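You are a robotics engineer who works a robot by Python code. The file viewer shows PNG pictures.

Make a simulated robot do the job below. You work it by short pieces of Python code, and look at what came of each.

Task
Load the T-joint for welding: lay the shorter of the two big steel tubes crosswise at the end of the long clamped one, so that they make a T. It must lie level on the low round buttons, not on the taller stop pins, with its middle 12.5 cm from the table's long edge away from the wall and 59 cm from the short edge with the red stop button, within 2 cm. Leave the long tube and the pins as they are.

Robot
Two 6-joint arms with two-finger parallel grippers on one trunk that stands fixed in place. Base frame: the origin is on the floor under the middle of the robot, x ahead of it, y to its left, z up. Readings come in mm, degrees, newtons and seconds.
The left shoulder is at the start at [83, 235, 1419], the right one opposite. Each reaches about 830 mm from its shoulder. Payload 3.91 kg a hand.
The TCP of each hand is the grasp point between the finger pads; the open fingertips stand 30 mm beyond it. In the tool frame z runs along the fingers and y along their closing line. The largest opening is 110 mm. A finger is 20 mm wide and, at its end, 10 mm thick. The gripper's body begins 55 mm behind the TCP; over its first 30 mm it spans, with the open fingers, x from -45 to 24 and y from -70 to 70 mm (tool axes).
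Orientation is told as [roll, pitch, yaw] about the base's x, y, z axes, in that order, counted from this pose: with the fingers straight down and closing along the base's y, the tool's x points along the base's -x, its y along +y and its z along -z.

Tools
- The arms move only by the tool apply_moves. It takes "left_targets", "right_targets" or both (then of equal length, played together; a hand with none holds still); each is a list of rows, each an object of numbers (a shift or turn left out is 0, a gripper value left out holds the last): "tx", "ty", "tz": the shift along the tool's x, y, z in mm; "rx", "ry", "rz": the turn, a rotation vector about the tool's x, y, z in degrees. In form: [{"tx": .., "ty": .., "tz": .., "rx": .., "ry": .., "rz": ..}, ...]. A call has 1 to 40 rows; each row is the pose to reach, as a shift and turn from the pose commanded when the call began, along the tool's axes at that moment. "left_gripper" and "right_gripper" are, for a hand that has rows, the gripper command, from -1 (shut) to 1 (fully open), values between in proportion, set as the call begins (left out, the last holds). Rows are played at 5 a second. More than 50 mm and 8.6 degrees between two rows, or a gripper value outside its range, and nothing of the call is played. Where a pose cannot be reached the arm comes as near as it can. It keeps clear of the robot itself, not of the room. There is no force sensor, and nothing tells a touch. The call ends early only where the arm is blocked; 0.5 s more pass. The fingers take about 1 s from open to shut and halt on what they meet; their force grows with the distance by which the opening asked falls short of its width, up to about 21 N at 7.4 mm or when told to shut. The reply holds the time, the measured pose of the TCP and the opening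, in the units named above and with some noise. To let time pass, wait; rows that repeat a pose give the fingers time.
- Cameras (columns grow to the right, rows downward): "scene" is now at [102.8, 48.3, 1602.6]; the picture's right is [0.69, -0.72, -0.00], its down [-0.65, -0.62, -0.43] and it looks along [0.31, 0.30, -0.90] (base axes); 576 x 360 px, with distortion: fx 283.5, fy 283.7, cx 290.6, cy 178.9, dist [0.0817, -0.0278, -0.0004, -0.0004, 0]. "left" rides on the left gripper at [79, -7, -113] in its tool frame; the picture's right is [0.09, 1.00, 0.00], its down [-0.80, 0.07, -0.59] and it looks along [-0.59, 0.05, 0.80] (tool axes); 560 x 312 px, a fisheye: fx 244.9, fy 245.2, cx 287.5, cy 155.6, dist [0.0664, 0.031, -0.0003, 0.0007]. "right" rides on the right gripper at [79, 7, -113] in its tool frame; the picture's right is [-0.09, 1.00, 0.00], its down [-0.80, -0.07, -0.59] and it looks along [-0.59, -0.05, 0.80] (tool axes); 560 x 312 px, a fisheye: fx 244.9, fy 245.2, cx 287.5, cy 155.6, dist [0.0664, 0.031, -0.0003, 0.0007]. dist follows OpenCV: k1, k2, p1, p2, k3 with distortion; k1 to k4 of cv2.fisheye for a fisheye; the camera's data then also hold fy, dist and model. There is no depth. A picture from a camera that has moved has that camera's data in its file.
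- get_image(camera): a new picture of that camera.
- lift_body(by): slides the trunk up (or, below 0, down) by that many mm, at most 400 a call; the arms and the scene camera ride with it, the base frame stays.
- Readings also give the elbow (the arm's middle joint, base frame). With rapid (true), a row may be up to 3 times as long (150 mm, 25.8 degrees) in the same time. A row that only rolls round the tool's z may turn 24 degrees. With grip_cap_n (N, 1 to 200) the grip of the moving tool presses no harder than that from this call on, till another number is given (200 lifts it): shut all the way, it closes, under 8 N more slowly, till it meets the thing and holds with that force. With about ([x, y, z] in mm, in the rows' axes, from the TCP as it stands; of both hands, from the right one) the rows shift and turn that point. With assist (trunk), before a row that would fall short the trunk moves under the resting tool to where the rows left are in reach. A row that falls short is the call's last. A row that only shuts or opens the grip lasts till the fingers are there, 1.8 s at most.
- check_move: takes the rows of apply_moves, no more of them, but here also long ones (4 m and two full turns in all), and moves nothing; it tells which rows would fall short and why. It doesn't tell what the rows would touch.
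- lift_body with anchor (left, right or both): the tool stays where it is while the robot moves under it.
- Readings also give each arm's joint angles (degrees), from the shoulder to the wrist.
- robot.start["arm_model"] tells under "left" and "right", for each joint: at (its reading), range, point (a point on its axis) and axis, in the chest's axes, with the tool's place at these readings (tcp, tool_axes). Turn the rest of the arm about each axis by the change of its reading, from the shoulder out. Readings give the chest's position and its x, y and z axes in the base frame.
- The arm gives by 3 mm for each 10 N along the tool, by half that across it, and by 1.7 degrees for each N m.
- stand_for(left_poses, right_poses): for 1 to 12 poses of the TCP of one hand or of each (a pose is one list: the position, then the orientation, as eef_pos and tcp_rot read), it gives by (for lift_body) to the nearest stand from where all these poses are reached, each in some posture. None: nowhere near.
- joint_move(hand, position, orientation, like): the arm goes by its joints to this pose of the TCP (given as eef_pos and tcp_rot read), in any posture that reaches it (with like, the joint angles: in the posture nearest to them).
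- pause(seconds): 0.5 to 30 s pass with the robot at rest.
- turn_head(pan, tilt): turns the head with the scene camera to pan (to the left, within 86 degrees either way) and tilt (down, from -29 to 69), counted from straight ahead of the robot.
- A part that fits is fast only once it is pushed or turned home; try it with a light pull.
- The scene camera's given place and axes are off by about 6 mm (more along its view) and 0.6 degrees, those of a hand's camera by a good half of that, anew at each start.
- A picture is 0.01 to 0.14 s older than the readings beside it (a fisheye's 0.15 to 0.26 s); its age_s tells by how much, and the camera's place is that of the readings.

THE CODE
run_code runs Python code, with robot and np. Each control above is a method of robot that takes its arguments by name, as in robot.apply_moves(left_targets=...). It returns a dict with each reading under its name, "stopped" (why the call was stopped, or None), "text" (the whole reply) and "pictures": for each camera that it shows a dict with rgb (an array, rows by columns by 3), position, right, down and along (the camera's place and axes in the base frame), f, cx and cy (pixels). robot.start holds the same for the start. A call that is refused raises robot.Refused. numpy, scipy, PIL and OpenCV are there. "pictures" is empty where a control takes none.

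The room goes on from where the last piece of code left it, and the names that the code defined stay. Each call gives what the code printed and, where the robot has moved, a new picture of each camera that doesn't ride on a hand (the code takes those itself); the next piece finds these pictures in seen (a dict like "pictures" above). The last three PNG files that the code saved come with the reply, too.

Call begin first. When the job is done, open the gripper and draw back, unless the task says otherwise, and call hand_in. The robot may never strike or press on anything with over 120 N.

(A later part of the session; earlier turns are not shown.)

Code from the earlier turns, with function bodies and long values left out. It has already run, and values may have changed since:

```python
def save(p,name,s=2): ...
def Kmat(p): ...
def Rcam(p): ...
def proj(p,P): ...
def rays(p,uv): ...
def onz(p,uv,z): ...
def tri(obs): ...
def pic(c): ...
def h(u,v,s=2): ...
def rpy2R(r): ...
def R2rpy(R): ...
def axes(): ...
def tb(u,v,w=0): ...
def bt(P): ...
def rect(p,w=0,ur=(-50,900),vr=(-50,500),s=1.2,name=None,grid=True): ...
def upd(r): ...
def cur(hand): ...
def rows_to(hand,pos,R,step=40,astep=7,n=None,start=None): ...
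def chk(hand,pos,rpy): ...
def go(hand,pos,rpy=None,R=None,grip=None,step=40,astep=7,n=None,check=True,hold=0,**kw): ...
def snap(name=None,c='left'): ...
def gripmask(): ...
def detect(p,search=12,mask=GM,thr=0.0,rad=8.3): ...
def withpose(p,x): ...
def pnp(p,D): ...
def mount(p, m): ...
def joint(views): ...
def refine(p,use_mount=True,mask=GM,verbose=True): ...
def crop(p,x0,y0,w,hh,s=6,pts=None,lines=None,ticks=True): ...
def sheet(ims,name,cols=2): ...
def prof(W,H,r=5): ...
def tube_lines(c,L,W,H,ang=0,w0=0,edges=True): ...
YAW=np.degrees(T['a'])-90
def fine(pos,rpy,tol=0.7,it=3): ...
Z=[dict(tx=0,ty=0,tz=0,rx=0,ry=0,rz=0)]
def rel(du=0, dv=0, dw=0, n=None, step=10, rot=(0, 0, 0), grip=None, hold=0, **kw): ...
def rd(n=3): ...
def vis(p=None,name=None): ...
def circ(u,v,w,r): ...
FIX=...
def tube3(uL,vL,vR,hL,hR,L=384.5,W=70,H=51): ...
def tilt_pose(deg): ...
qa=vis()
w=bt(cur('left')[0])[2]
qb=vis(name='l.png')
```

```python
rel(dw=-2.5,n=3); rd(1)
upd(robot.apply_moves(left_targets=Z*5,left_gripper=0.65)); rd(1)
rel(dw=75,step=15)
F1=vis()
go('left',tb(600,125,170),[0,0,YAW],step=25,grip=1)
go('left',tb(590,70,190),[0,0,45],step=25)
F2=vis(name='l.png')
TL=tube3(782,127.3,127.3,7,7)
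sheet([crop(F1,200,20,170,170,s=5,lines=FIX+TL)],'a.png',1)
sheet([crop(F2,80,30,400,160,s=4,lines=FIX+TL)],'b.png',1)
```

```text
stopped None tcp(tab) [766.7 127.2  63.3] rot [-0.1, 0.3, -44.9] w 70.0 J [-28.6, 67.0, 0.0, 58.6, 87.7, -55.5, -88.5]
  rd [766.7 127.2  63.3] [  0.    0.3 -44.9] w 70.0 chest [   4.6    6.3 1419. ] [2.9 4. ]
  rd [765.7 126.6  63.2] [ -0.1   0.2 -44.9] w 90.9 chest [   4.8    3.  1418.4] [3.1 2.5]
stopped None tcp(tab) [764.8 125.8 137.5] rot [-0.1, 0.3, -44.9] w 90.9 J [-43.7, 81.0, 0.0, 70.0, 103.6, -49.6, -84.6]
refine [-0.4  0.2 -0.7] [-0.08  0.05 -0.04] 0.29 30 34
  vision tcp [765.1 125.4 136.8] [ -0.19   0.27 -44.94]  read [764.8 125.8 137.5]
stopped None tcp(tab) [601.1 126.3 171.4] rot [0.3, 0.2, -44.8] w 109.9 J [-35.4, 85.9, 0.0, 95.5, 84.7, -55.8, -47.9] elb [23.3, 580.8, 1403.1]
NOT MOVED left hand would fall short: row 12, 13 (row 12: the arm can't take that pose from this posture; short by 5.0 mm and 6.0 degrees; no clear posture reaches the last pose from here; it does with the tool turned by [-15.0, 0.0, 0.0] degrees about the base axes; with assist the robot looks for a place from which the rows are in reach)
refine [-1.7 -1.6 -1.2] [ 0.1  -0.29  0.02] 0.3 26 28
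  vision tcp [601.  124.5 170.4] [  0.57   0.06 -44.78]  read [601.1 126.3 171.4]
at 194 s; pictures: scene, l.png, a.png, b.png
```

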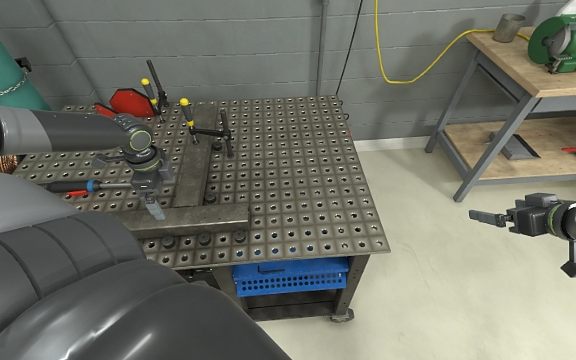

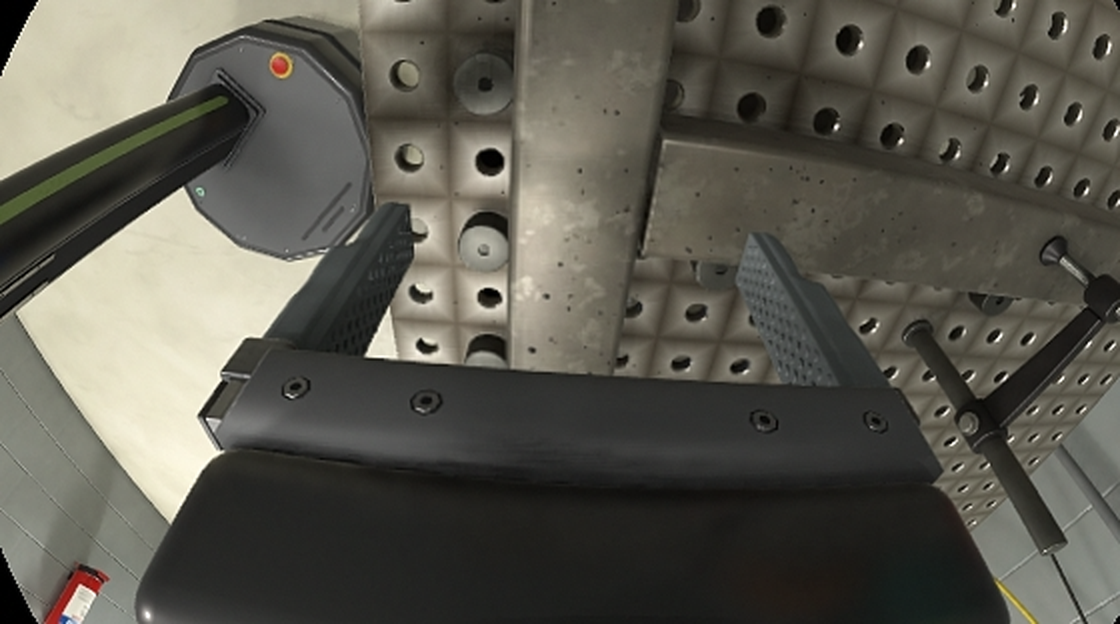

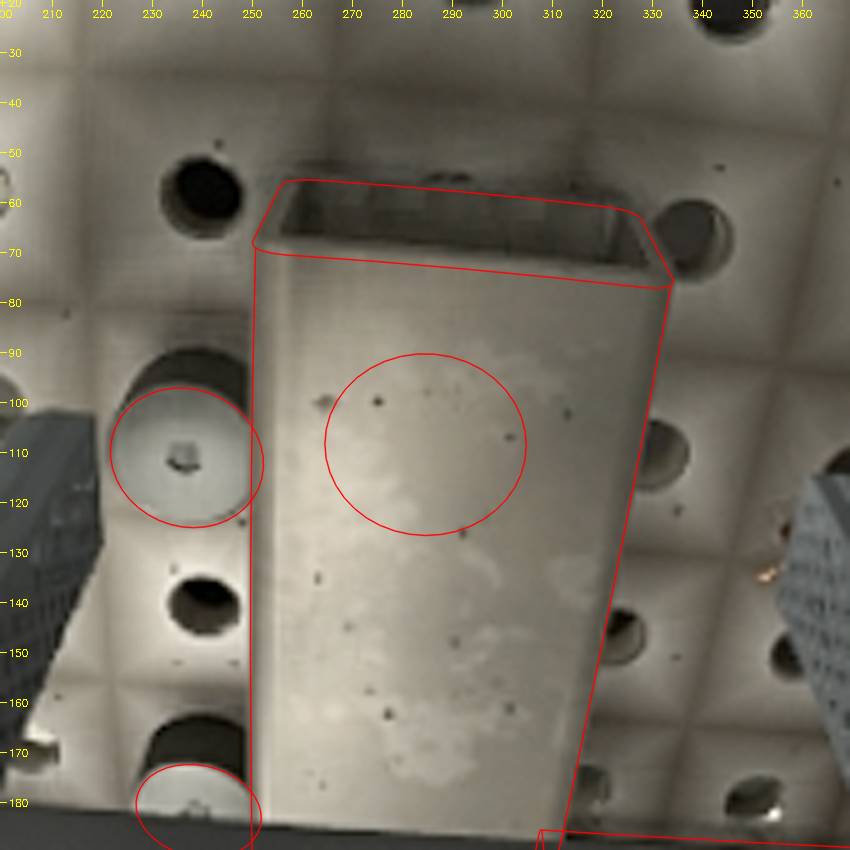

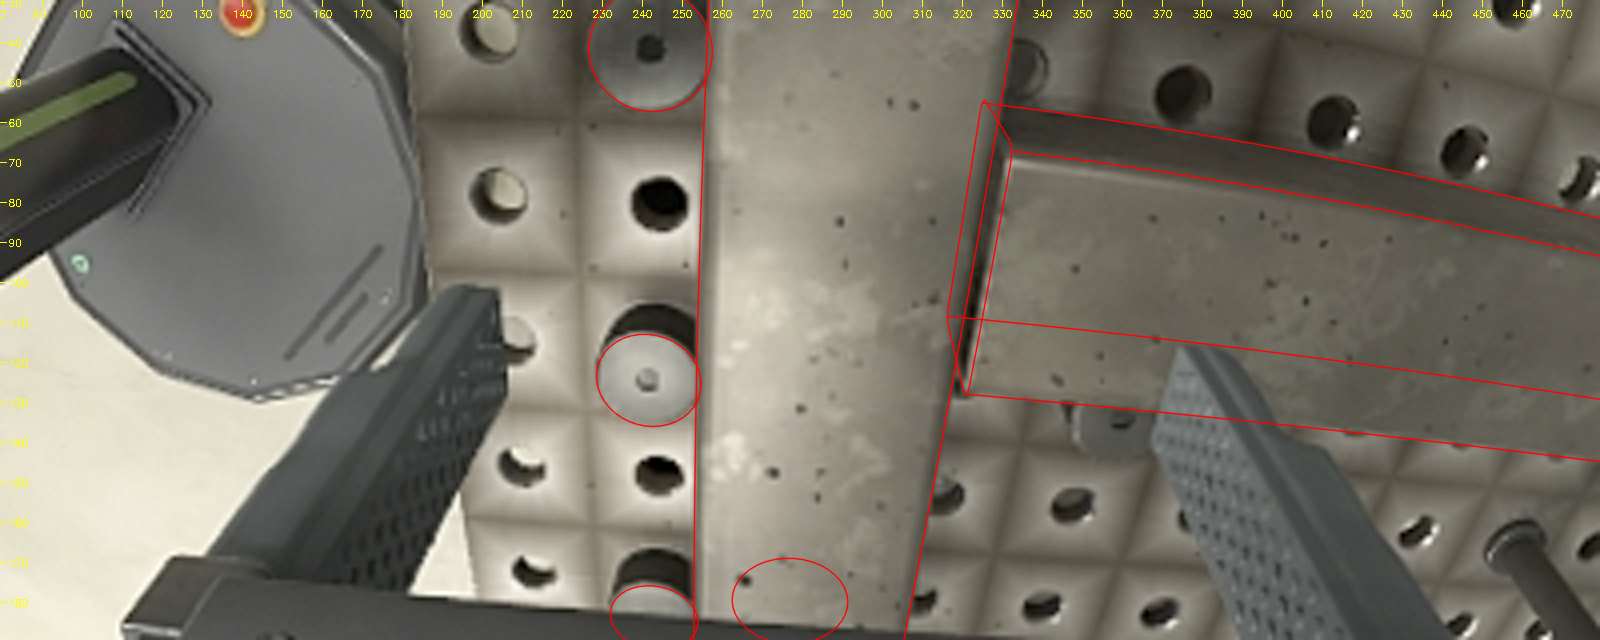

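```python
go('left',tb(560,110,185),[0,0,45],step=25)
F3=vis(name='l.png')
TL=tube3(783,127.2,127.2,7,7)
sheet([crop(F3,110,10,380,140,s=4,lines=FIX+TL),crop(F3,110,10,380,140,s=4)],'b.png',1)
go('left',tb(400,110,185),[0,0,0],step=25)
go('left',tb(330,120,190),[0,0,0],step=25)
S9=pic('scene');qs=refine(S9,use_mount=False,mask=None)
sheet([crop(qs,90,160,200,110,s=6,lines=FIX+TL),crop(qs,90,160,200,110,s=6)],'a.png',1)
```

```text
stopped None tcp(tab) [559.5 110.5 183. ] rot [-0.2, 0.0, 44.7] w 109.9 J [-32.0, 85.4, 0.0, 102.6, 80.3, -60.1, 50.6] elb [24.1, 579.9, 1401.7]
refine [-0.  -0.1  0.1] [-0.11  0.05  0.  ] 0.24 52 52
  vision tcp [559.3 110.1 182.9] [-0.25  0.11 44.7 ]  read [559.5 110.5 183. ]
stopped None tcp(tab) [400.9 108.7 185.1] rot [0.0, 0.0, -0.1] w 109.9 J [1.4, 53.6, 0.0, 106.7, 54.9, -101.0, 14.0] elb [105.5, 515.8, 1211.8]
stopped None tcp(tab) [329.6 119.8 190.8] rot [0.0, 0.1, -0.1] w 109.9 J [13.1, 41.6, 0.0, 102.1, 44.4, -111.4, 12.0] elb [174.2, 464.5, 1169.9]
refine [ 7.4 10.1 -2.9] [0.08 0.19 0.38] 0.16 154 171
at 201 s; pictures: scene, l.png, b.png, a.png
```

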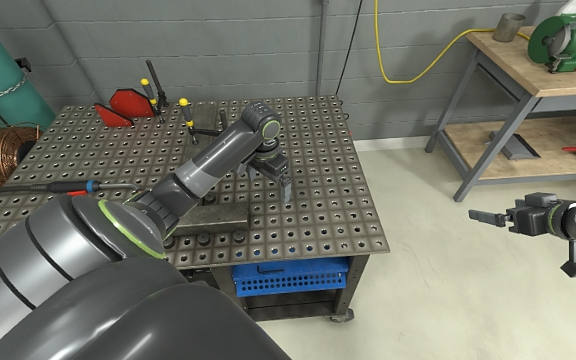

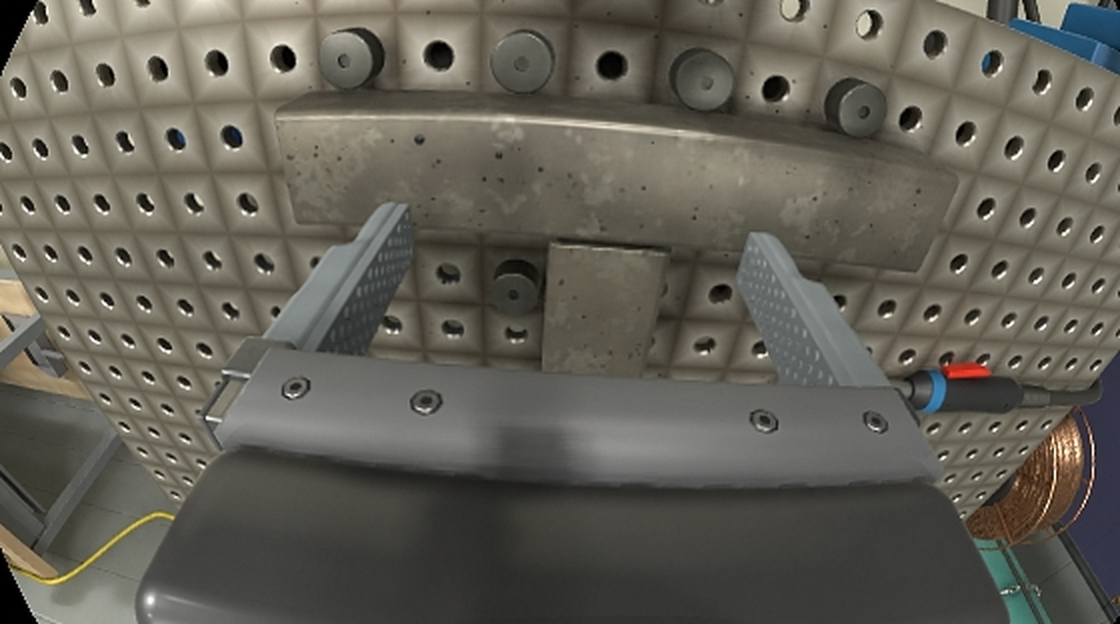

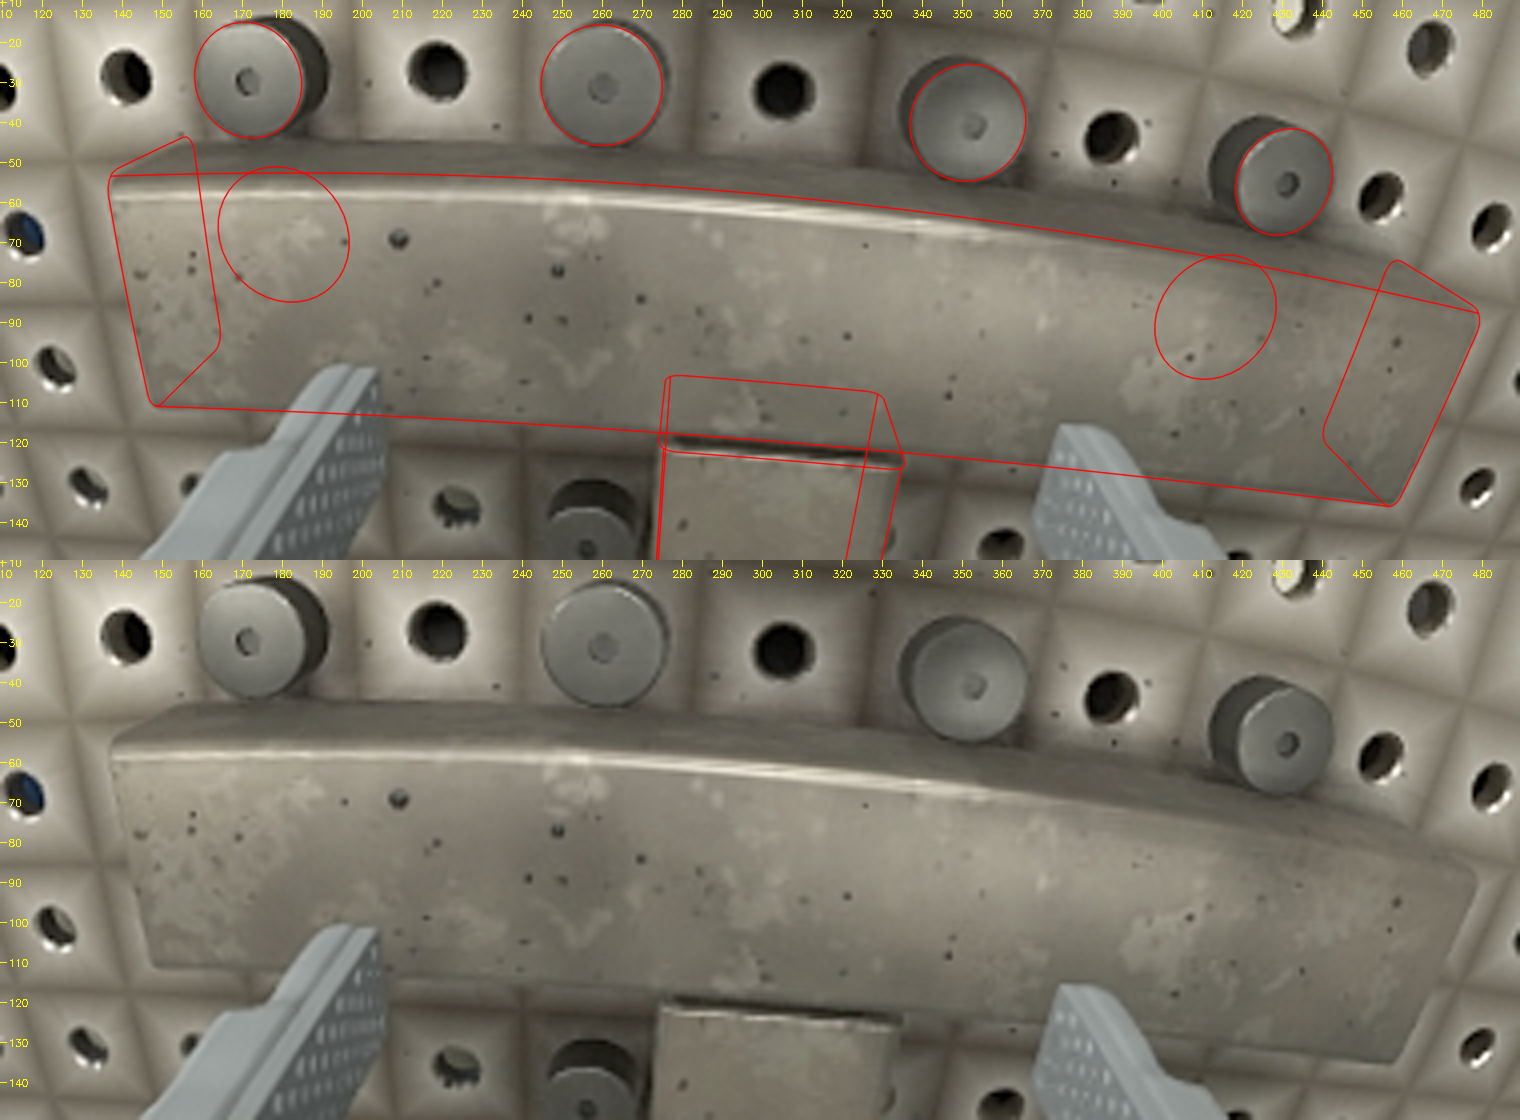

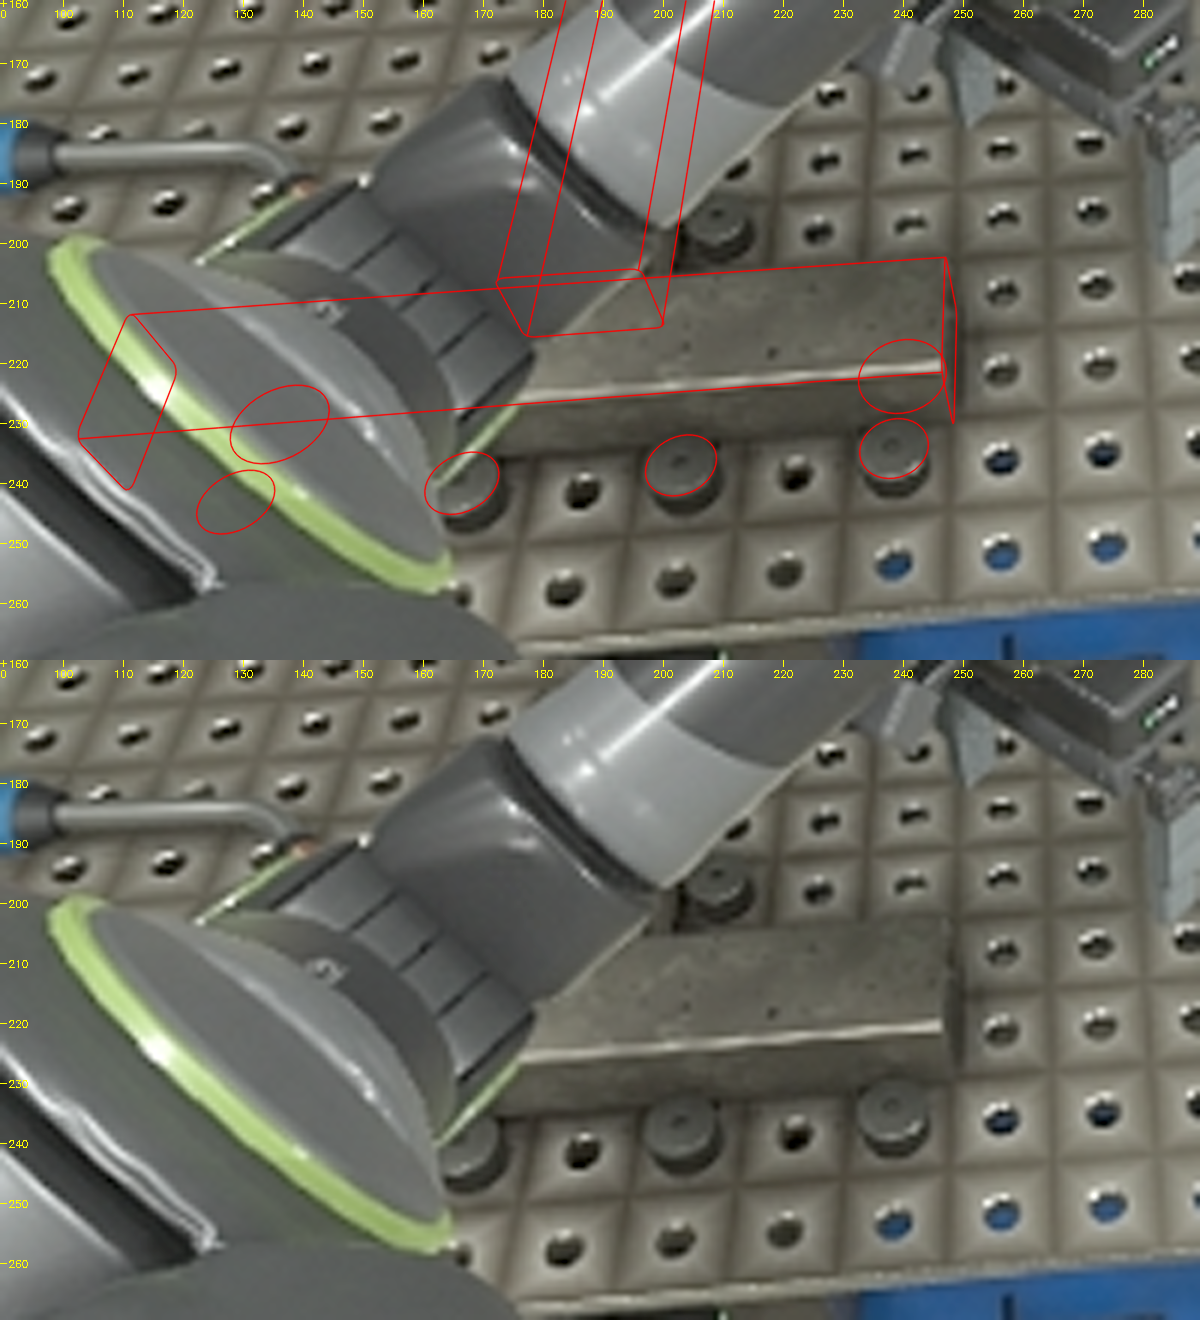

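Request:
hand_in()

```text
Handed in.
```

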